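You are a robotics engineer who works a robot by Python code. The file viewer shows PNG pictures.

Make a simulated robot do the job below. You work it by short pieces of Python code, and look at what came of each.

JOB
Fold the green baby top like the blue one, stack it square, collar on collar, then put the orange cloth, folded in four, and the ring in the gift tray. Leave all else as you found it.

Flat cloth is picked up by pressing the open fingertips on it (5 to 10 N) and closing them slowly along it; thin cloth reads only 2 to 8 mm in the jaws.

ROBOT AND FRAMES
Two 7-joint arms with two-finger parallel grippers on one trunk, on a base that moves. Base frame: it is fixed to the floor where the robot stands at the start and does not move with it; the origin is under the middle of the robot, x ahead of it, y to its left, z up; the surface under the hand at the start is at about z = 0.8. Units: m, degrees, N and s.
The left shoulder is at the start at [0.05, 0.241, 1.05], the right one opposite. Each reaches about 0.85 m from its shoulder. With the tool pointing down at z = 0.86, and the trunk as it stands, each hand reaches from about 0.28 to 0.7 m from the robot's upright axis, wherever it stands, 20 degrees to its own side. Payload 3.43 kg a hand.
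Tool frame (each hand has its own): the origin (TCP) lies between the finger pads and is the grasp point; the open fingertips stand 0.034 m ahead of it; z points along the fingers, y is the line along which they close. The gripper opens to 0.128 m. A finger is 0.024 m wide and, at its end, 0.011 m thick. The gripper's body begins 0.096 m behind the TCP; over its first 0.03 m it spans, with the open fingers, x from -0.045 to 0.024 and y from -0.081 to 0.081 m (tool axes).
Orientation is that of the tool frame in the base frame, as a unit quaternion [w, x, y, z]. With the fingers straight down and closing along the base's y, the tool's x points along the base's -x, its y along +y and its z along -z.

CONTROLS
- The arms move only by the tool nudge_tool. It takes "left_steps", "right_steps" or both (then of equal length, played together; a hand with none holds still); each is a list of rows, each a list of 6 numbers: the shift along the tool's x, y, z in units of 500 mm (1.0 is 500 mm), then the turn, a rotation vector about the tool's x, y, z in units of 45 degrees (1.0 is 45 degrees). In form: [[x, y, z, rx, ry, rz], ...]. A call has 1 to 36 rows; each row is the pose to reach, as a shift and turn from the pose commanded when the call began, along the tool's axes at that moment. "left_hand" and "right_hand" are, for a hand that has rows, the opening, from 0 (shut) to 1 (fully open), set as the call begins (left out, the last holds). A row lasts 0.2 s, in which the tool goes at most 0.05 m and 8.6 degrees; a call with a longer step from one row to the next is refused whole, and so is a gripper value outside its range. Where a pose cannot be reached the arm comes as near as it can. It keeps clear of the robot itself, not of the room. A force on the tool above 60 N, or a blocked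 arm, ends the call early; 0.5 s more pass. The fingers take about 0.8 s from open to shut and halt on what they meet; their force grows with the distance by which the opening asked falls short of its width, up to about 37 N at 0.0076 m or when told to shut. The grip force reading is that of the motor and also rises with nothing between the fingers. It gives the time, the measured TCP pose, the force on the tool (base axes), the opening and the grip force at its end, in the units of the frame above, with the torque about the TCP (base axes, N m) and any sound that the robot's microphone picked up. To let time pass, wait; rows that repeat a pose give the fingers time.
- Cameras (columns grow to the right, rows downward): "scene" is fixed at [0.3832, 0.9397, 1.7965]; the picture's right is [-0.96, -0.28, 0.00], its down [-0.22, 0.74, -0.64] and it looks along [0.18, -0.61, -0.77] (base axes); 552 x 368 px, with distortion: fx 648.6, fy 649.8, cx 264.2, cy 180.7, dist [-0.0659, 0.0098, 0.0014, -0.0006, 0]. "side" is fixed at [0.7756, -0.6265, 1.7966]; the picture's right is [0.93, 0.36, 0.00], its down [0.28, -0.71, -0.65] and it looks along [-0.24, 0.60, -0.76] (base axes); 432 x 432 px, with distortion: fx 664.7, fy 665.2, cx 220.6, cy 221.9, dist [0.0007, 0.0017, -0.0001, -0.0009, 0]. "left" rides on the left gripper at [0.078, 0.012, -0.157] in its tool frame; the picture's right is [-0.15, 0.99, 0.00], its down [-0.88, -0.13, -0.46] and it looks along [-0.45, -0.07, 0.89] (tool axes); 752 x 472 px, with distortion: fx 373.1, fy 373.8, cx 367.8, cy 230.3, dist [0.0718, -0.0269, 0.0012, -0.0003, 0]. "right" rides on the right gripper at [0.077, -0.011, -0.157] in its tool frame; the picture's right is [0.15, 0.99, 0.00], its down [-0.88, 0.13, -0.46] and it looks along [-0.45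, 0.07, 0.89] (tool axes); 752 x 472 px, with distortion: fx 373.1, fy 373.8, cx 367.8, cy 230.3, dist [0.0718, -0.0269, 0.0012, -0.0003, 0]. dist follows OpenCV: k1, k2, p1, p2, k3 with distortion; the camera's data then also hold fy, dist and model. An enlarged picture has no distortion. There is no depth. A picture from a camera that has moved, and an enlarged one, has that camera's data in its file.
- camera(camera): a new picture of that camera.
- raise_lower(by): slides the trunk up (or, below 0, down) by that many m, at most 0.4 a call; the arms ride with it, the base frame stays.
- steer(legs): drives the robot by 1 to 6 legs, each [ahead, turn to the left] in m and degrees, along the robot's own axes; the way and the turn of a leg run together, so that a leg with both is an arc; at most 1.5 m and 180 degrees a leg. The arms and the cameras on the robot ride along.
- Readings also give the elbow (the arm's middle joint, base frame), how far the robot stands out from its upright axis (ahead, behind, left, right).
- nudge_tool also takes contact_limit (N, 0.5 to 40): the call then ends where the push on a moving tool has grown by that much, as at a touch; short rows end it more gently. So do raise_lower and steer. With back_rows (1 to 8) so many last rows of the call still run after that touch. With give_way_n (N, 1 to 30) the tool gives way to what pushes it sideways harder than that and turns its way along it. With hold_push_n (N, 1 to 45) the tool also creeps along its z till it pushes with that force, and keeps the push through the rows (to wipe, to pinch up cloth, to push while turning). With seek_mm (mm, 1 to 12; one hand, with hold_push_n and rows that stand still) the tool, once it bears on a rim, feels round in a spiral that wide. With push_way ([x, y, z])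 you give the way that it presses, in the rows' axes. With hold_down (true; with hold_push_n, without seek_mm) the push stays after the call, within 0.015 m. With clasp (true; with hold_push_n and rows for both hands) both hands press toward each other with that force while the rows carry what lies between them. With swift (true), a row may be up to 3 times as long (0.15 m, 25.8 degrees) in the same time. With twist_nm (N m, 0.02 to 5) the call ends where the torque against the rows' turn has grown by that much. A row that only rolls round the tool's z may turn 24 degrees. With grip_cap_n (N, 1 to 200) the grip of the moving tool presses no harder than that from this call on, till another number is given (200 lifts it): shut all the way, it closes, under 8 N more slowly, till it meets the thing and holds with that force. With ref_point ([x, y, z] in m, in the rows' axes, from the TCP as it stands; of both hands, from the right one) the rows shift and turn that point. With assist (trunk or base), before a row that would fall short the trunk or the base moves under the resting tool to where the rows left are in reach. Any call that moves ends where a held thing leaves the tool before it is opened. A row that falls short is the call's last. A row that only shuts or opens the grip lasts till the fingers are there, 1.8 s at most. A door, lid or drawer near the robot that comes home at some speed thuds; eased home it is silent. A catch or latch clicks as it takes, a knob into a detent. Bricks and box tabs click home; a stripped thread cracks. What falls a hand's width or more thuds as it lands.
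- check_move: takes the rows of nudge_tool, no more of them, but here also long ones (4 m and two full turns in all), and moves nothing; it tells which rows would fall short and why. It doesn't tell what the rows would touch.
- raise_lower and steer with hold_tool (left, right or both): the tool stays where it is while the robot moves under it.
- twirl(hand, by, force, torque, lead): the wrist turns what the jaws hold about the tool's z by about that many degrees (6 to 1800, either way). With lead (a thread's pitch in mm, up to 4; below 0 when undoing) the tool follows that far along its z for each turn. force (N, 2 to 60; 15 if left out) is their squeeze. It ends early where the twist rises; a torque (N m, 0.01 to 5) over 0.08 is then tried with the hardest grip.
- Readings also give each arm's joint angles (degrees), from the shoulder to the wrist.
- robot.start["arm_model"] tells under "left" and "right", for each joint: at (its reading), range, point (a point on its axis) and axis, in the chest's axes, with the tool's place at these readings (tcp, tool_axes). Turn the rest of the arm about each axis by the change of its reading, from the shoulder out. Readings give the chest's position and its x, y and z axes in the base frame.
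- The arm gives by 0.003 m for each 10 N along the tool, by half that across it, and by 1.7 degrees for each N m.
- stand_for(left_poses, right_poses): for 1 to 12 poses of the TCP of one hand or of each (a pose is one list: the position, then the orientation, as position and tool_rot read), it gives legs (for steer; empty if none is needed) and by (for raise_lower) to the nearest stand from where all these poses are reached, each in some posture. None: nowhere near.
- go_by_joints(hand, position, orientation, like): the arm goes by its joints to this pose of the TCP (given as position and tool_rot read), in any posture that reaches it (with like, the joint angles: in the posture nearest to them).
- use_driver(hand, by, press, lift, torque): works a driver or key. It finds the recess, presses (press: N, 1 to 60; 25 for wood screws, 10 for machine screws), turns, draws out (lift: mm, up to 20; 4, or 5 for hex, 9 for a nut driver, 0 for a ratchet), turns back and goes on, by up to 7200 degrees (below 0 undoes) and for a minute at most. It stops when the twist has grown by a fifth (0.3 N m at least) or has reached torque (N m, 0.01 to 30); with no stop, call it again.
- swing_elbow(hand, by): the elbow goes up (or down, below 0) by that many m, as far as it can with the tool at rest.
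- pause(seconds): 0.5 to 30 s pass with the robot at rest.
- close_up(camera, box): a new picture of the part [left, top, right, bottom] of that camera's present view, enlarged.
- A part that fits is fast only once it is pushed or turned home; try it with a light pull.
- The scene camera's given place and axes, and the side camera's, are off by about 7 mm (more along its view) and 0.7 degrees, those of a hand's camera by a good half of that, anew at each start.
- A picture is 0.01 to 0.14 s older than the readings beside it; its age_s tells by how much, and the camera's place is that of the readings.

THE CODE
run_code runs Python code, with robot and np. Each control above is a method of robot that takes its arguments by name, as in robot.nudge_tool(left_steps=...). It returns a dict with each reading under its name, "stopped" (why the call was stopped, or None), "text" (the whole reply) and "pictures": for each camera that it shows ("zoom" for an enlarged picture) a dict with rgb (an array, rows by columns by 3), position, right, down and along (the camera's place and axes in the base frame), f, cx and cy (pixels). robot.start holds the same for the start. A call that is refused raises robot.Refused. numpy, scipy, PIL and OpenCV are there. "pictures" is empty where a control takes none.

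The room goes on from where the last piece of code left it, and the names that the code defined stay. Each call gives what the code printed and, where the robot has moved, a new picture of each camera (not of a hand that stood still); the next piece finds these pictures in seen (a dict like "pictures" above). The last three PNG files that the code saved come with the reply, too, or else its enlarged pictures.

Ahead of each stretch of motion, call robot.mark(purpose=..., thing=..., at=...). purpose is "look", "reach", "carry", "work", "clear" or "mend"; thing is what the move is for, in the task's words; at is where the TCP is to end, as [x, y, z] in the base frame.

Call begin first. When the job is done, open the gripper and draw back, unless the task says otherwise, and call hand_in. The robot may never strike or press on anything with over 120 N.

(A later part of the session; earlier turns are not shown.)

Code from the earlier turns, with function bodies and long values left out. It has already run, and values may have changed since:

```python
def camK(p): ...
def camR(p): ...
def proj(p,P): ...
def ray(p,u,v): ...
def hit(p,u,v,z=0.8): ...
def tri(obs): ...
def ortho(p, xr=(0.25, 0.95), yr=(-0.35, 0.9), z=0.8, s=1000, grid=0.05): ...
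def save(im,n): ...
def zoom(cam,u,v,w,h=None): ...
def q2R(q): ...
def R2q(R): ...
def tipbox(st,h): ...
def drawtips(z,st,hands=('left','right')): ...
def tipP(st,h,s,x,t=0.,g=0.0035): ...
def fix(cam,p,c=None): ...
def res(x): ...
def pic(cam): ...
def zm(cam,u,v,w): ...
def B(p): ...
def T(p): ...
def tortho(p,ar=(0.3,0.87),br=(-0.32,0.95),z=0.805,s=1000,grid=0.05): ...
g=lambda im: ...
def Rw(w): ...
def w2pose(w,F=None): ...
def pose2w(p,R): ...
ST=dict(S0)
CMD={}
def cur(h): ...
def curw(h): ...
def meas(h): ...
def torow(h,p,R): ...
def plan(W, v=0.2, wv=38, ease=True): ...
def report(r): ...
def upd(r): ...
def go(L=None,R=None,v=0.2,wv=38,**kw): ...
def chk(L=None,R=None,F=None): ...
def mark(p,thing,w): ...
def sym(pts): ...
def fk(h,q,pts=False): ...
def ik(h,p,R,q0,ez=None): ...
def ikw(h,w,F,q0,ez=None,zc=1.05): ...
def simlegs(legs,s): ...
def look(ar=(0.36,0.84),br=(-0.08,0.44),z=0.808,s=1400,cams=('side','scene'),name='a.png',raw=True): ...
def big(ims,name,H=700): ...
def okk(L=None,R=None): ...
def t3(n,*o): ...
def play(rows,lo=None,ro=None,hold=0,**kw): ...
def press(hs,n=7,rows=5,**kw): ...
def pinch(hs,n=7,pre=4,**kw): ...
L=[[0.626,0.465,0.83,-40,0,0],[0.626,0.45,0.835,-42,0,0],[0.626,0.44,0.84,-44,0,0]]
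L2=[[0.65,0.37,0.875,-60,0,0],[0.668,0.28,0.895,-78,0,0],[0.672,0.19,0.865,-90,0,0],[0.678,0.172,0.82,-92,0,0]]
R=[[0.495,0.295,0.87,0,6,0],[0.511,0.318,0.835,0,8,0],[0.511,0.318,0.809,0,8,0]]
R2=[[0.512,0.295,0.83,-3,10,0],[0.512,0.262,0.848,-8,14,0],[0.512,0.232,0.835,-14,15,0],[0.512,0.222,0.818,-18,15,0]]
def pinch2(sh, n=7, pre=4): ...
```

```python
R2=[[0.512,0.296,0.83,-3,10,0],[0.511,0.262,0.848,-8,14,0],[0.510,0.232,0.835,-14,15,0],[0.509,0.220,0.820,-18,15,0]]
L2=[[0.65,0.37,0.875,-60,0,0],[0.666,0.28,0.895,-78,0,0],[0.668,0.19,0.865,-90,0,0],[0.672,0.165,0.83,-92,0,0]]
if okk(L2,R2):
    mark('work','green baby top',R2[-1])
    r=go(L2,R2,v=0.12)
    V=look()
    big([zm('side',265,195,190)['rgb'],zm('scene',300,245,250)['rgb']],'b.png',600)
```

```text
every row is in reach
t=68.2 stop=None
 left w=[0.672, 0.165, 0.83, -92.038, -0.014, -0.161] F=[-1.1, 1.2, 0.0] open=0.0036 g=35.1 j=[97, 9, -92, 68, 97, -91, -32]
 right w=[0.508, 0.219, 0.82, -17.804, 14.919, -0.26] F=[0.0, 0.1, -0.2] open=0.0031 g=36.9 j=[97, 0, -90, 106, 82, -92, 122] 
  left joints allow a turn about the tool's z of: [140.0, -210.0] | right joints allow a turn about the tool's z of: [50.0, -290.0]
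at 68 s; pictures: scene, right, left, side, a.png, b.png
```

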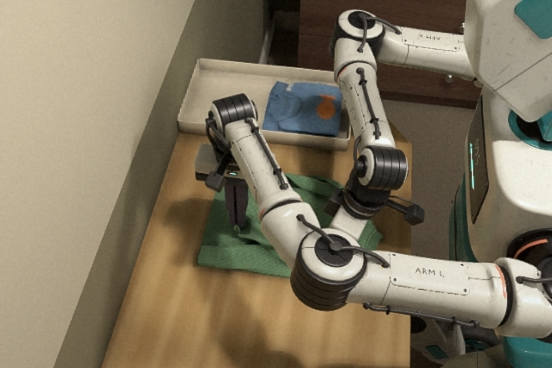

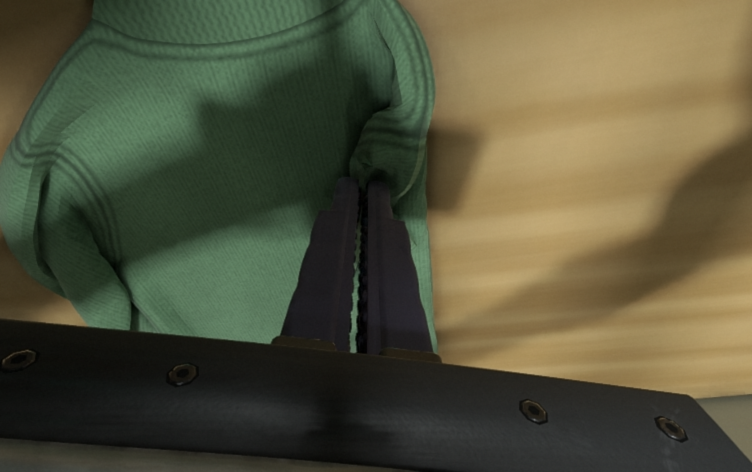

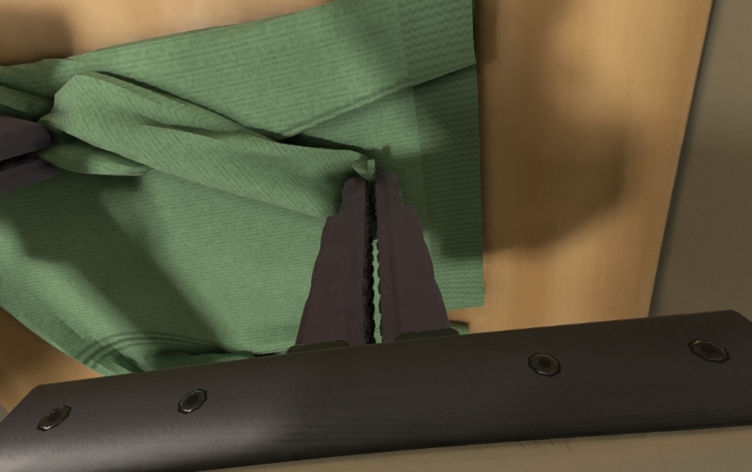

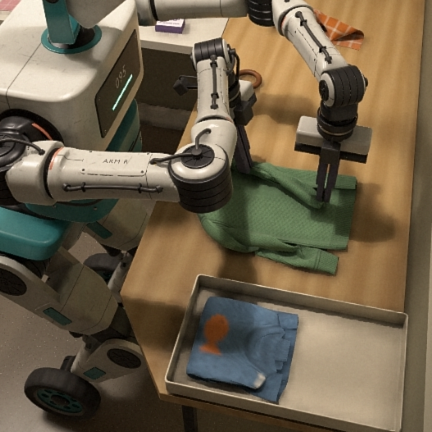

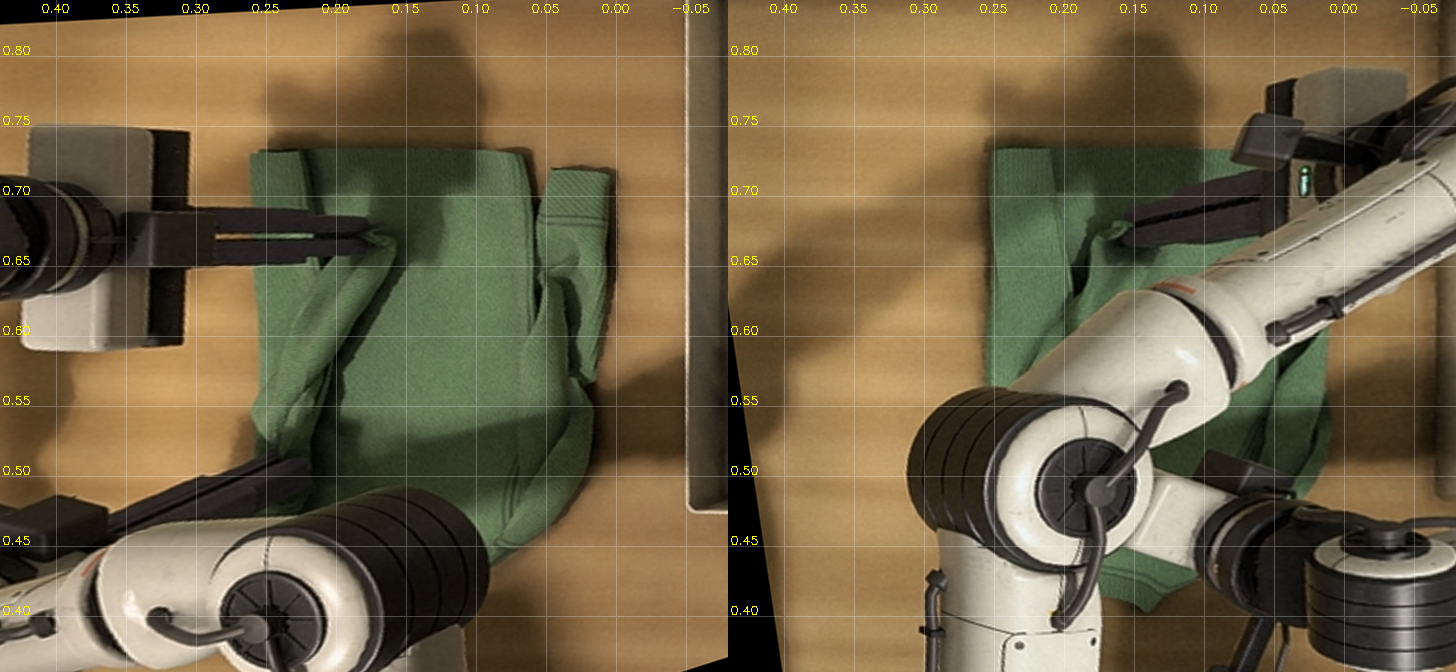

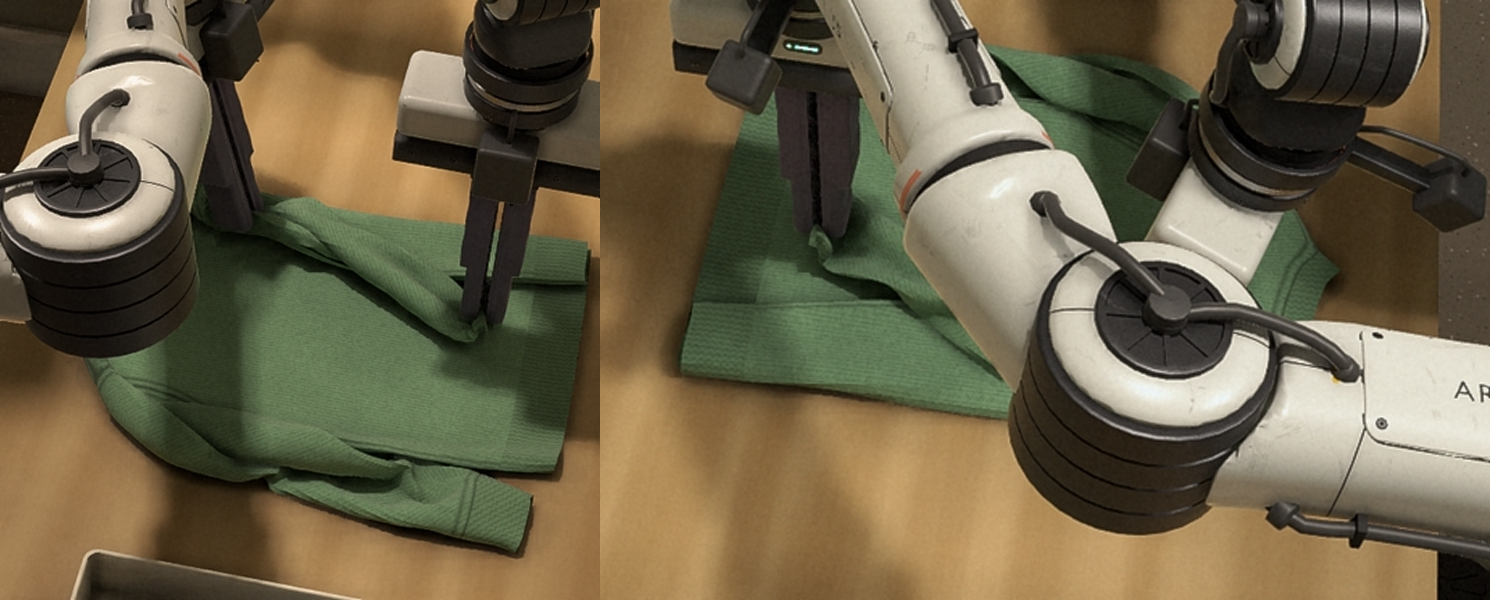

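```python
V=look(br=(0.0,0.35),ar=(0.38,0.76),s=1900,z=0.811,cams=('left','right'))
```

```text
at 68 s; pictures: a.png
```

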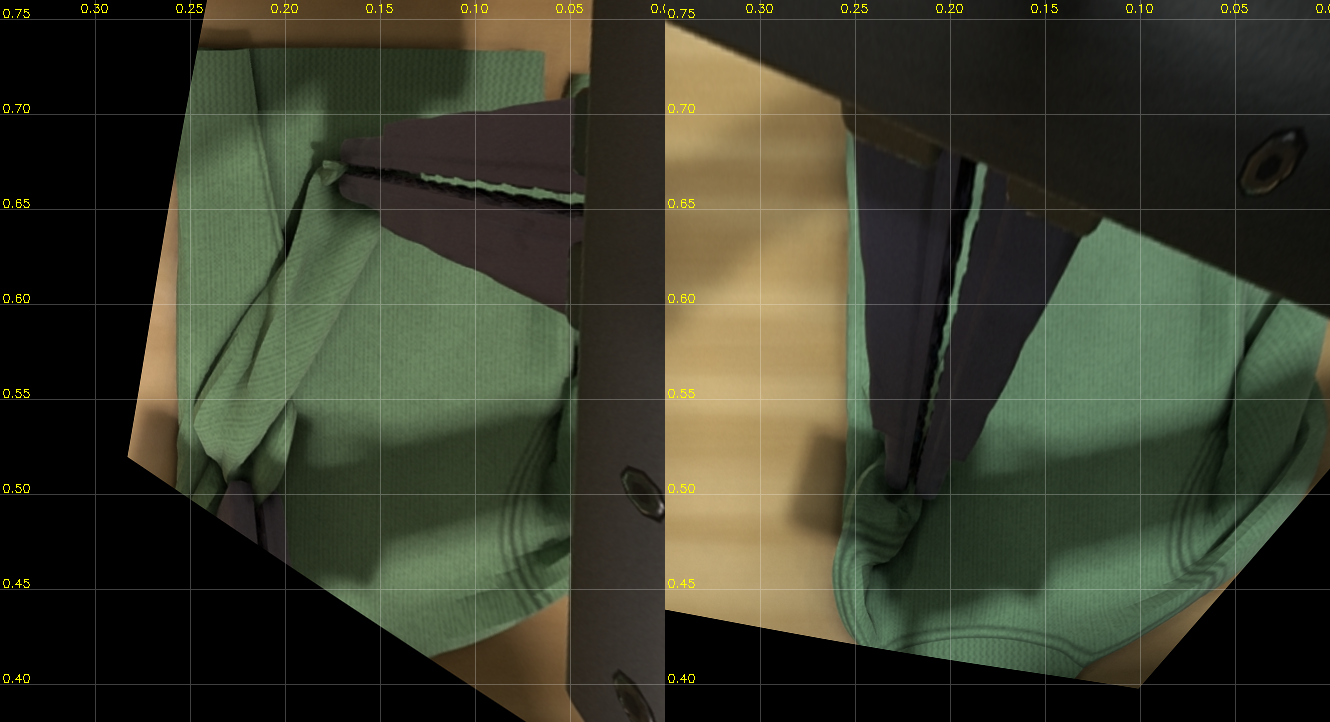

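```python
mark('work','green baby top',[0.680,0.175,0.813,-90,0,0])
r=go([[0.680,0.175,0.813,-90,0,0]],[[0.508,0.218,0.816,-18,15,0]],v=0.06)
L=[[0.688,0.175,0.818,-90,0,0],[0.698,0.177,0.85,-90,0,0],[0.67,0.25,0.91,-75,0,0],[0.60,0.29,0.925,-55,0,0],[0.53,0.28,0.925,-35,0,0]]
R=[[0.508,0.210,0.821,-18,15,0],[0.503,0.195,0.855,-12,13,0],[0.50,0.11,0.90,20,5,0],[0.57,0.04,0.905,55,0,0],[0.66,0.025,0.89,85,0,0]]
if okk(L,R):
    mark('clear','green baby top',R[-1])
    rows=plan({'left':L,'right':R},v=0.16,wv=40)
    rows={h:[curw(h)]*3+l for h,l in rows.items()}
    r=play(rows,lo=0.026,ro=0.026)
    V=look(cams=('side','scene','left','right'),s=1200)
```

```text
t=69.2 stop=None
 left w=[0.679, 0.175, 0.813, -90.011, -0.098, -0.237] F=[-0.5, 0.9, -0.3] open=0.0036 g=35.2 j=[96, 10, -93, 67, 96, -90, -32]
 right w=[0.508, 0.218, 0.816, -18.38, 14.768, 0.053] F=[-0.1, 0.3, 2.1] open=0.0031 g=36.3 j=[96, 0, -90, 106, 82, -92, 123] 
  left joints allow a turn about the tool's z of: [140.0, -220.0] | right joints allow a turn about the tool's z of: [50.0, -290.0]
every row is in reach
t=73.7 stop=None
 left w=[0.531, 0.279, 0.926, -34.688, 0.232, 0.278] F=[0.2, 2.4, -0.2] open=0.0265 g=0.0 j=[114, 38, -90, 110, 112, -97, 40]
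 right w=[0.66, 0.026, 0.892, 85.203, 0.393, -0.126] F=[-1.1, -0.0, -0.2] open=0.0260 g=0.1 j=[99, 24, -83, 78, 96, -102, -30] 
  left joints allow a turn about the tool's z of: [210.0, -160.0] | right joints allow a turn about the tool's z of: [200.0, -140.0]
at 74 s; pictures: scene, right, left, side, a.png
```

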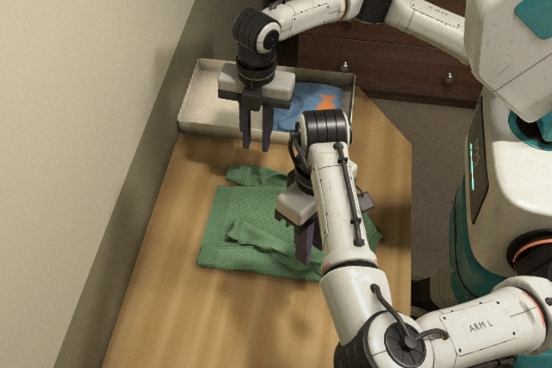

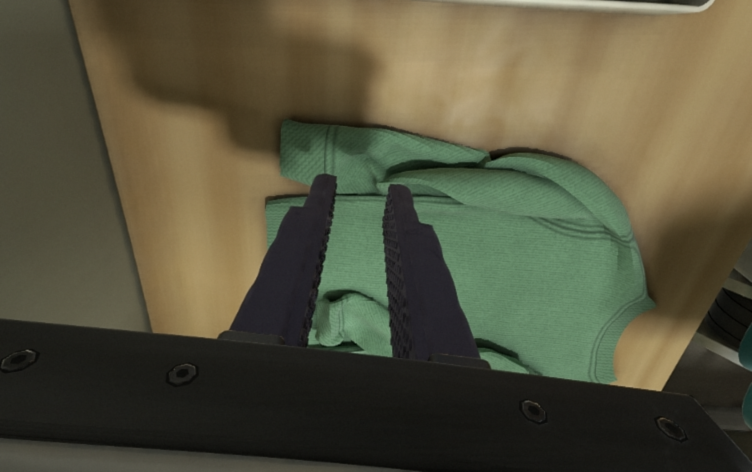

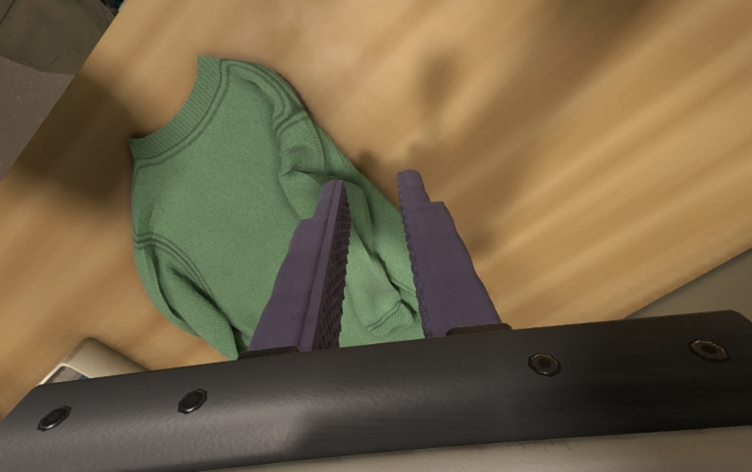

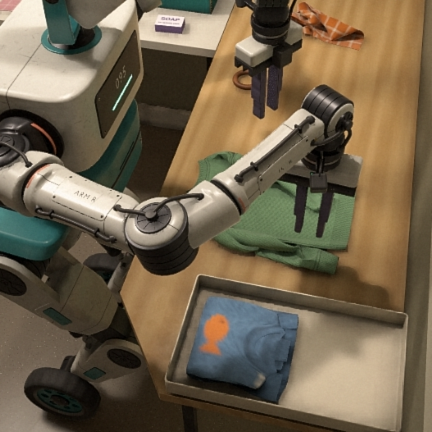

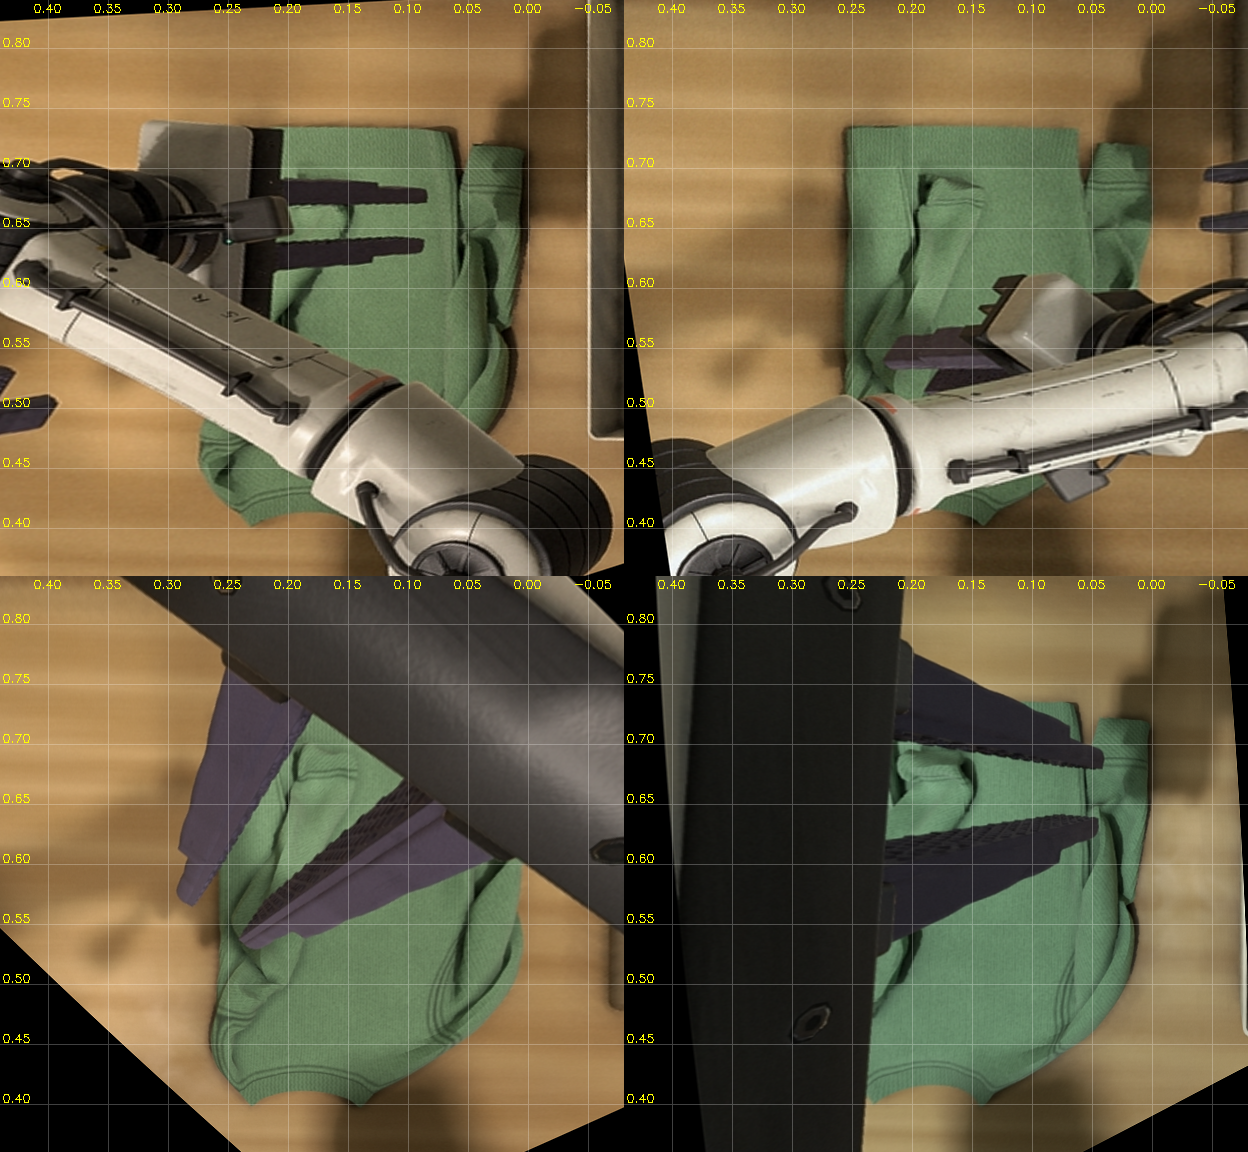

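```python
R=[[0.69,0.025,0.845,90,0,0],[0.696,0.025,0.806,90,0,0]]
R2=[[0.69,0.018,0.85,85,0,0],[0.665,-0.035,0.885,65,0,0],[0.625,-0.08,0.885,45,0,0],[0.607,-0.102,0.872,36,0,0]]
L2=[[0.525,0.26,0.925,-30,0,0],[0.515,0.22,0.92,-20,0,0],[0.505,0.17,0.915,-8,0,0],[0.495,0.125,0.91,0,0,0]]
if okk([curw('left')]*2+L2,R+R2):
    mark('reach','green baby top',R[-1])
    r=go(None,R,ro=0.03,v=0.15)
    r=pinch2({'right':(0,0)})
    if r['right_opening']>0.002:
        mark('work','green baby top',R2[-1])
        r=go(L2,R2,v=0.13,lo=0.03)
        V=look(cams=('side','scene','left','right'),br=(-0.15,0.35),s=1200)
```

```text
every row is in reach
t=75.2 stop=None
 left w=[0.531, 0.28, 0.926, -34.799, 0.168, 0.427] F=[-0.3, 2.0, -0.1] open=0.0265 g=0.2 j=[114, 38, -90, 110, 113, -97, 40]
 right w=[0.697, 0.025, 0.806, 90.075, 0.15, -0.173] F=[1.2, -0.3, 1.3] open=0.0299 g=0.2 j=[92, 20, -88, 70, 91, -93, -42] 
  right joints allow a turn about the tool's z of: [210.0, -130.0]
t=76.3 stop=None
 left w=[0.53, 0.28, 0.926, -34.911, 0.168, 0.426] F=[-0.6, 1.3, 0.2] open=0.0265 g=0.1 j=[114, 38, -90, 110, 112, -97, 40]
 right w=[0.696, 0.025, 0.803, 89.989, 0.237, -0.098] F=[0.6, -0.6, 4.8] open=0.0299 g=0.1 j=[92, 20, -88, 70, 90, -93, -41] 
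  left_mean force: [-0.82, 1.22, 0.07] | right_mean force: [-0.17, -0.59, 2.31] | right joints allow a turn about the tool's z of: [210.0, -130.0]
t=78.8 stop=None
 left w=[0.53, 0.28, 0.926, -34.911, 0.168, 0.426] F=[-0.6, 1.3, 0.0] open=0.0265 g=0.0 j=[114, 38, -90, 110, 112, -97, 40]
 right w=[0.696, 0.025, 0.803, 90.237, 0.162, -0.011] F=[-1.6, -1.5, 7.3] open=0.0032 g=36.8 j=[92, 20, -88, 70, 90, -93, -42] 
  left_mean force: [-0.82, 1.23, 0.08] | right_mean force: [-1.22, -1.69, 7.29] | right joints allow a turn about the tool's z of: [210.0, -130.0]
t=81.4 stop=None
 left w=[0.495, 0.125, 0.91, 0.175, -0.245, -0.213] F=[-1.0, 2.2, -0.5] open=0.0296 g=0.1 j=[116, 11, -93, 100, 116, -87, 90]
 right w=[0.606, -0.102, 0.872, 35.85, -0.25, 0.057] F=[-0.1, 1.8, 1.6] open=0.0032 g=36.7 j=[98, 48, -84, 98, 97, -101, 14] 
  left joints allow a turn about the tool's z of: [260.0, -110.0] | right joints allow a turn about the tool's z of: [160.0, -180.0]
at 82 s; pictures: scene, right, left, side, a.png
```

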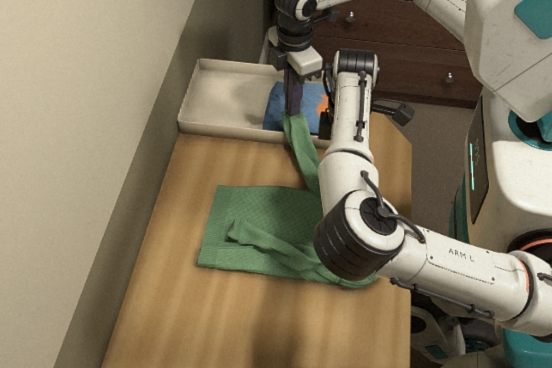

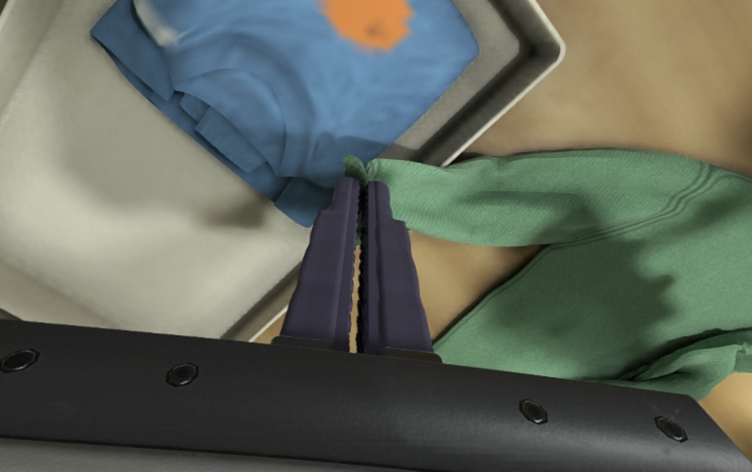

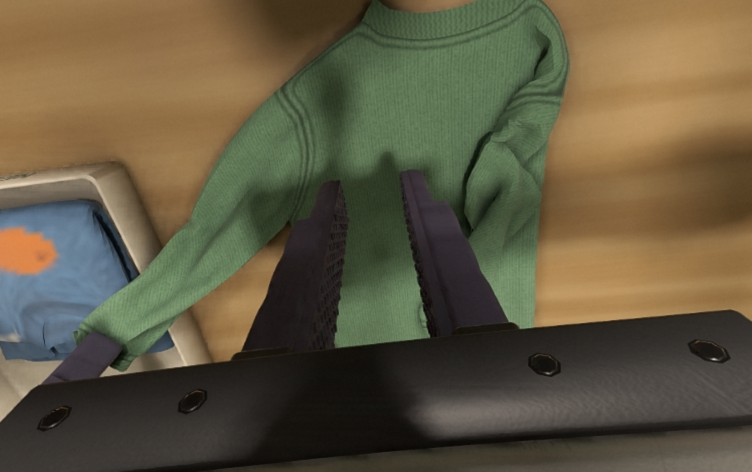

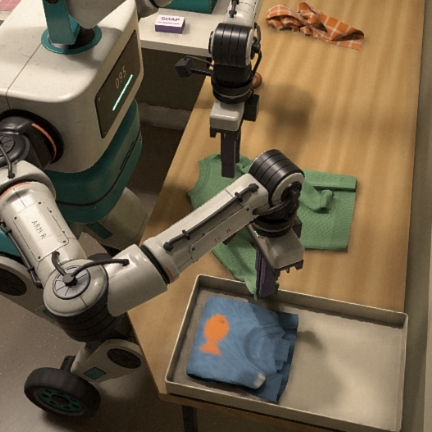

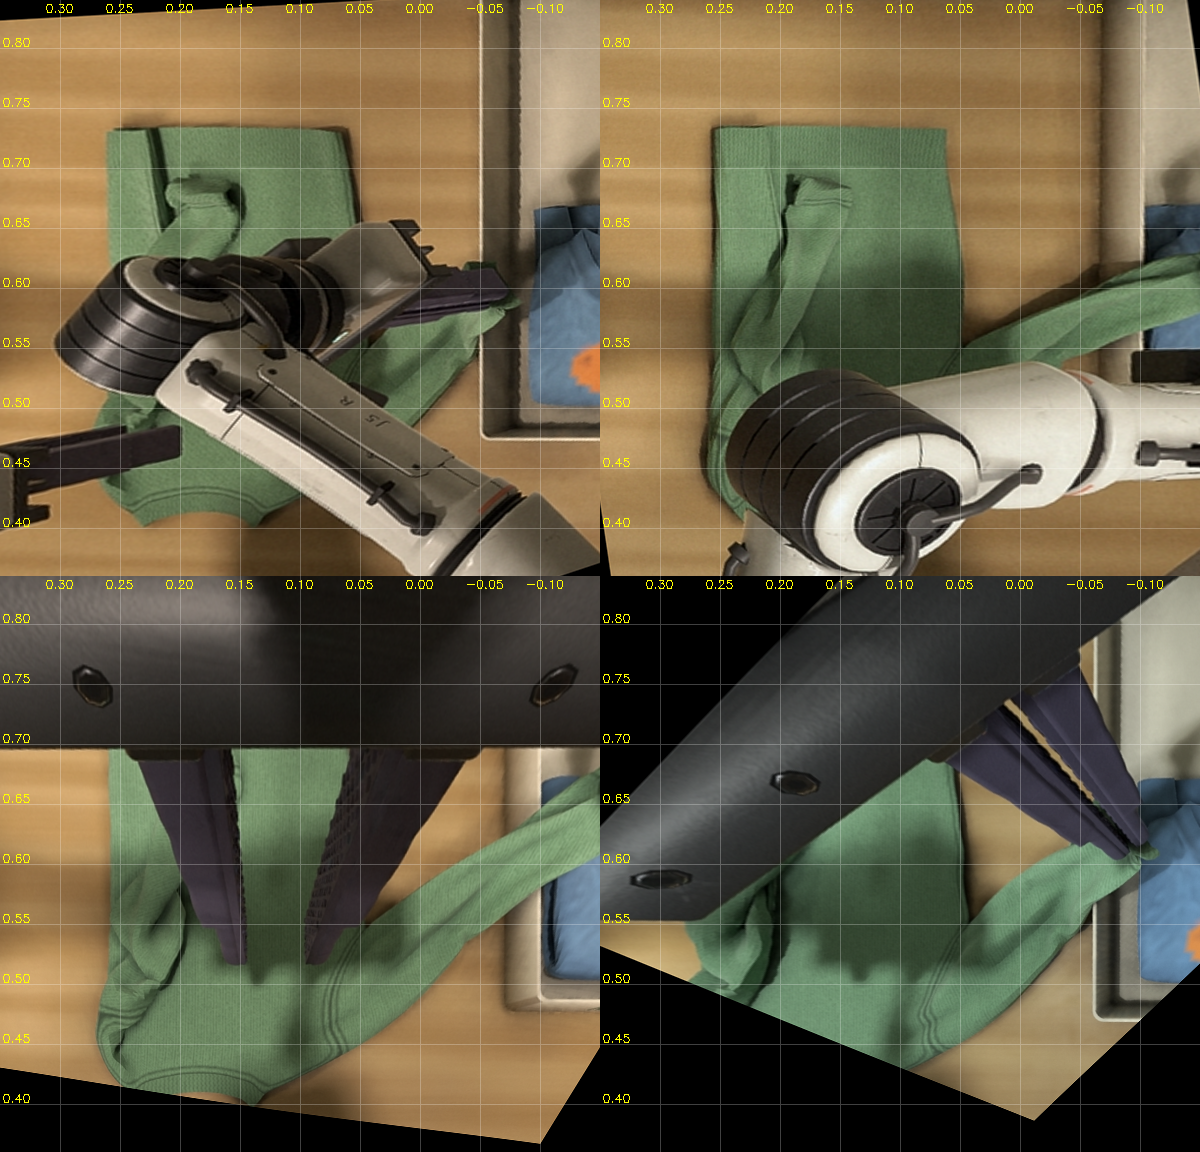

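```python
L=[[0.49,0.06,0.865,0,6,0],[0.496,0.04,0.835,0,8,0],[0.496,0.04,0.809,0,8,0]]
R=[[0.615,-0.092,0.872,39,0,0],[0.622,-0.082,0.87,42,0,0],[0.626,-0.075,0.868,44,0,0]]
L2=[[0.497,0.063,0.83,3,10,0],[0.497,0.097,0.848,8,14,0],[0.496,0.127,0.835,14,15,0],[0.495,0.141,0.820,18,15,0]]
R2=[[0.64,-0.015,0.885,60,0,0],[0.655,0.07,0.895,78,0,0],[0.658,0.15,0.865,90,0,0],[0.662,0.17,0.835,92,0,0]]
if okk(L+L2,R+R2):
    mark('reach','green baby top',L[-1])
    r=go(L,R,v=0.15)
    r=pinch2({'left':(0,0.013)})
    if r['left_opening']>0.002:
        mark('work','green baby top',L2[-1])
        r=go(L2,R2,v=0.12)
        V=look(cams=('side','scene','left','right'),br=(-0.02,0.35),ar=(0.38,0.76),s=1600,z=0.811)
```

```text
every row is in reach
t=83.3 stop=None
 left w=[0.496, 0.04, 0.809, -0.152, 7.813, -0.11] F=[1.3, 1.1, -0.5] open=0.0296 g=0.1 j=[111, -7, -102, 96, 102, -75, 101]
 right w=[0.627, -0.075, 0.869, 43.751, 0.253, -0.039] F=[-0.7, -0.3, 1.3] open=0.0032 g=37.3 j=[98, 42, -85, 93, 96, -100, 7] 
  left joints allow a turn about the tool's z of: [270.0, -70.0] | right joints allow a turn about the tool's z of: [160.0, -170.0]
t=84.6 stop=None
 left w=[0.496, 0.039, 0.804, -0.152, 7.813, -0.11] F=[-0.7, 1.7, 8.4] open=0.0294 g=0.0 j=[110, -7, -103, 96, 101, -75, 101]
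 right w=[0.627, -0.075, 0.868, 43.598, -0.183, -0.179] F=[-0.1, -2.5, 0.1] open=0.0032 g=37.3 j=[98, 42, -85, 93, 96, -100, 6] 
  left_mean force: [-0.26, 1.51, 3.99] | right_mean force: [-0.48, -0.75, 1.19] | left joints allow a turn about the tool's z of: [270.0, -70.0]
t=86.1 stop=None
 left w=[0.497, 0.052, 0.804, -0.037, 7.902, -0.454] F=[0.9, -0.2, 6.9] open=0.0026 g=37.1 j=[110, -4, -103, 98, 100, -74, 101]
 right w=[0.627, -0.075, 0.869, 43.598, -0.109, -0.035] F=[-0.2, -0.1, 0.3] open=0.0032 g=36.7 j=[98, 42, -85, 93, 96, -100, 7] 
  left_mean force: [0.25, -1.05, 5.82] | right_mean force: [-0.33, -0.18, 0.41] | left joints allow a turn about the tool's z of: [270.0, -70.0]
t=89.2 stop=None
 left w=[0.495, 0.142, 0.82, 17.798, 15.172, 0.582] F=[0.7, 0.6, 0.5] open=0.0024 g=37.2 j=[118, 9, -106, 120, 94, -73, 127]
 right w=[0.661, 0.17, 0.834, 92.027, 0.238, -0.094] F=[0.1, 0.5, 0.5] open=0.0031 g=36.8 j=[95, 1, -87, 62, 93, -95, -32] 
  left joints allow a turn about the tool's z of: [300.0, -40.0] | right joints allow a turn about the tool's z of: [200.0, -140.0]
at 89 s; pictures: scene, right, left, side, a.png
```

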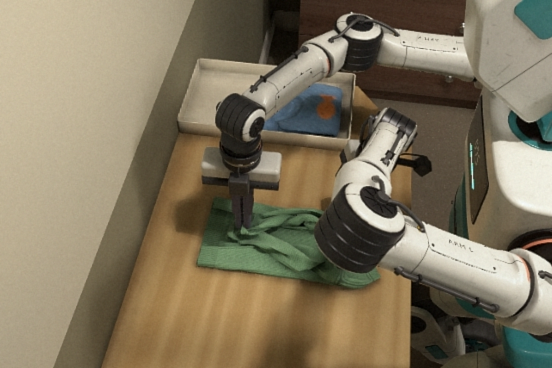

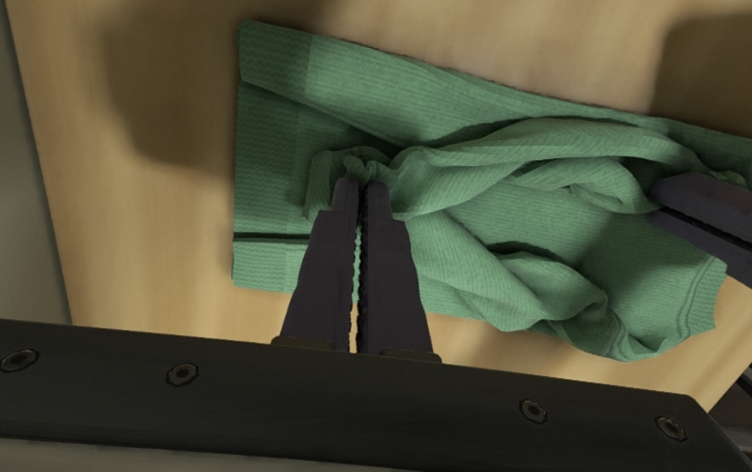

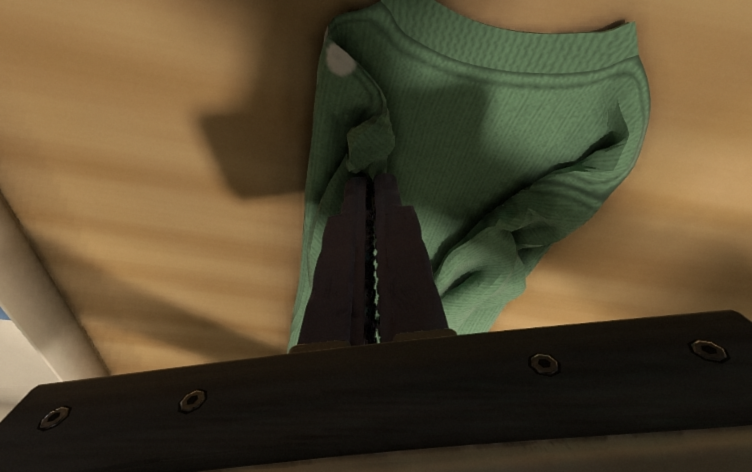

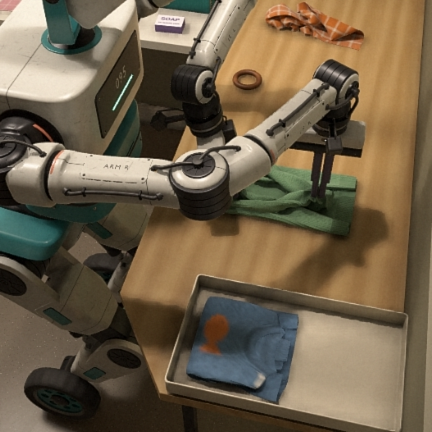

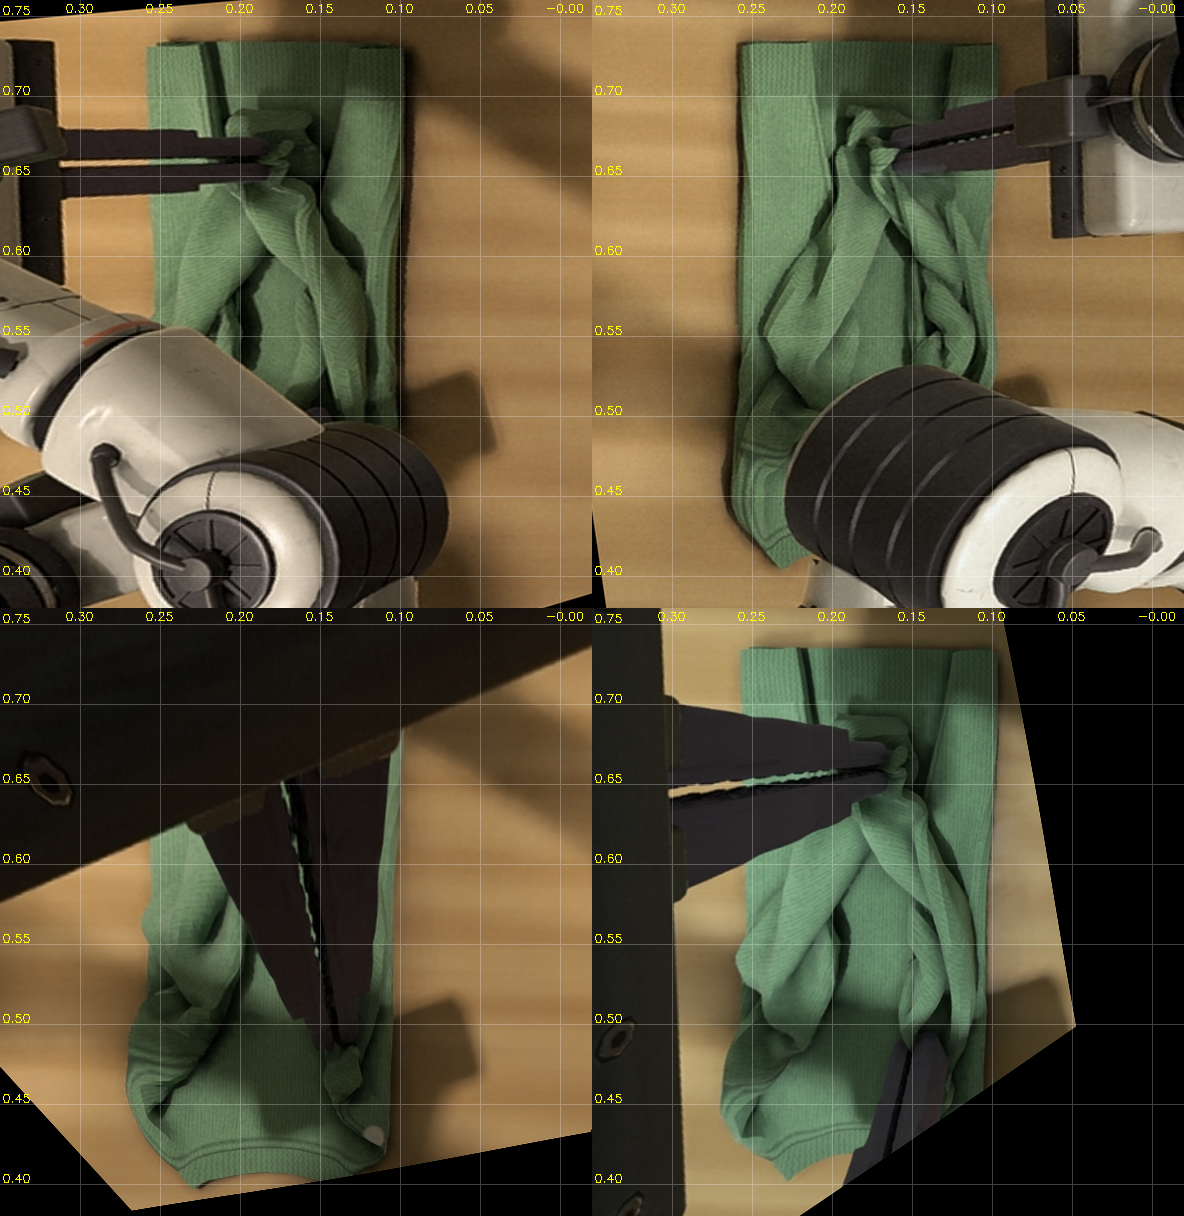

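```python
mark('work','green baby top',[0.688,0.148,0.816,90,0,0])
r=go([[0.495,0.142,0.819,18,15,0],[0.495,0.141,0.817,18,15,0]],[[0.68,0.158,0.83,91,0,0],[0.688,0.148,0.816,90,0,0]],v=0.06)
V=look(cams=('side','scene','left','right'),br=(-0.02,0.35),ar=(0.38,0.76),s=1600,z=0.811)
```

```text
t=90.5 stop=None
 left w=[0.495, 0.141, 0.817, 17.798, 14.796, -0.373] F=[-1.2, 0.7, 1.0] open=0.0024 g=37.2 j=[117, 10, -106, 120, 94, -72, 127]
 right w=[0.688, 0.148, 0.816, 90.56, -0.162, 0.011] F=[-1.2, 0.7, 2.3] open=0.0031 g=37.3 j=[93, 1, -88, 56, 91, -94, -36] 
  left joints allow a turn about the tool's z of: [300.0, -40.0] | right joints allow a turn about the tool's z of: [210.0, -130.0]
at 91 s; pictures: scene, right, side, a.png
```

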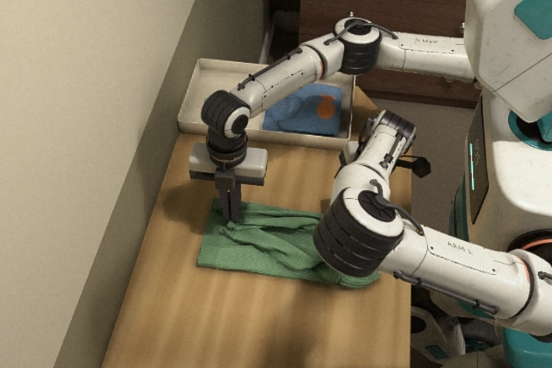

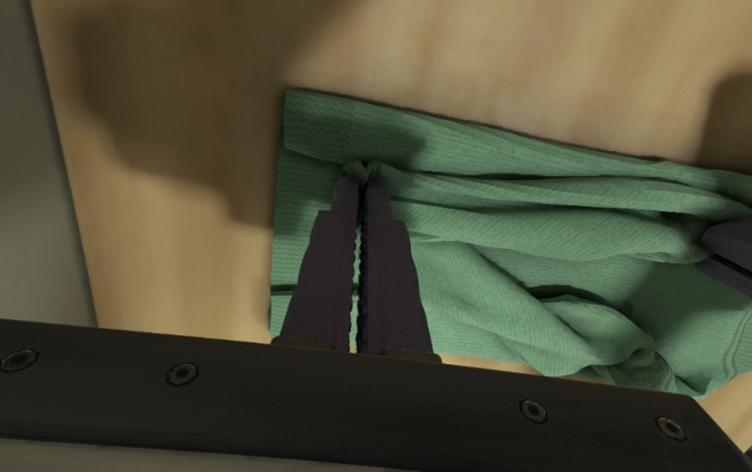

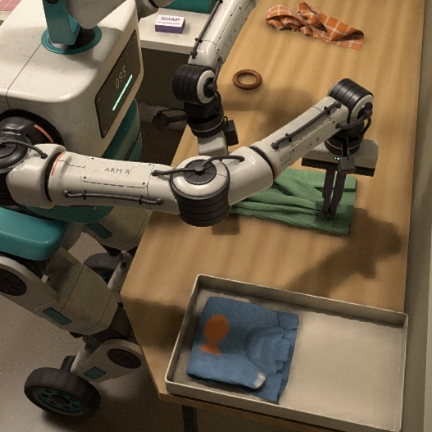

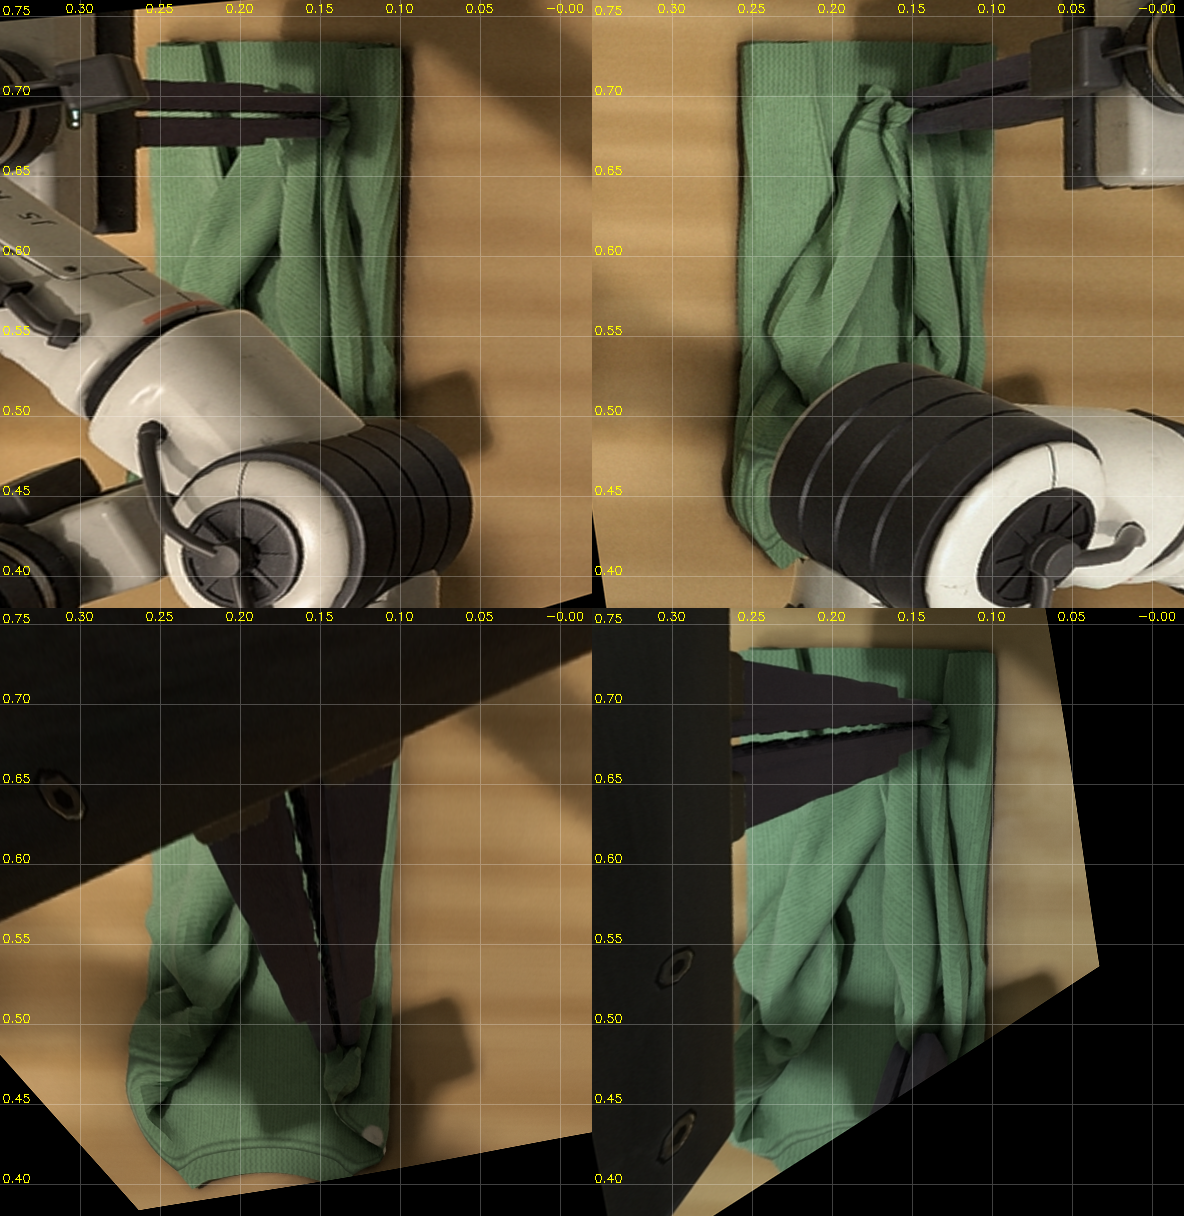

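```python
L=[[0.495,0.148,0.822,18,15,0],[0.492,0.163,0.855,12,13,0],[0.485,0.24,0.905,-20,6,0],[0.47,0.30,0.915,-55,0,0],[0.455,0.31,0.91,-85,0,-5]]
R=[[0.697,0.148,0.82,90,0,0],[0.708,0.146,0.85,90,0,0],[0.68,0.09,0.905,90,0,0],[0.57,0.05,0.915,90,0,0],[0.455,0.05,0.91,88,0,5]]
if okk(L,R):
    mark('clear','green baby top',R[-1])
    rows=plan({'left':L,'right':R},v=0.17,wv=40)
    rows={h:[curw(h)]*3+l for h,l in rows.items()}
    r=play(rows,lo=0.024,ro=0.026)
    V=look(cams=('side','scene','left','right'),br=(-0.02,0.35),ar=(0.38,0.76),s=1600,z=0.811)
    big([zm('side',280,195,170)['rgb'],zm('scene',290,240,230)['rgb']],'b.png',600)
```

```text
every row is in reach
t=95.0 stop=None
 left w=[0.454, 0.31, 0.91, -85.036, 0.182, -5.031] F=[-0.7, 1.0, 1.2] open=0.0245 g=0.0 j=[111, 53, -84, 130, 115, -94, -4]
 right w=[0.454, 0.051, 0.91, 87.399, 0.296, 4.858] F=[1.4, 1.0, 0.5] open=0.0262 g=0.0 j=[105, 37, -79, 125, 112, -94, 2] 
  left joints allow a turn about the tool's z of: [170.0, -200.0] | right joints allow a turn about the tool's z of: [210.0, -180.0]
at 95 s; pictures: scene, right, left, side, a.png, b.png
```

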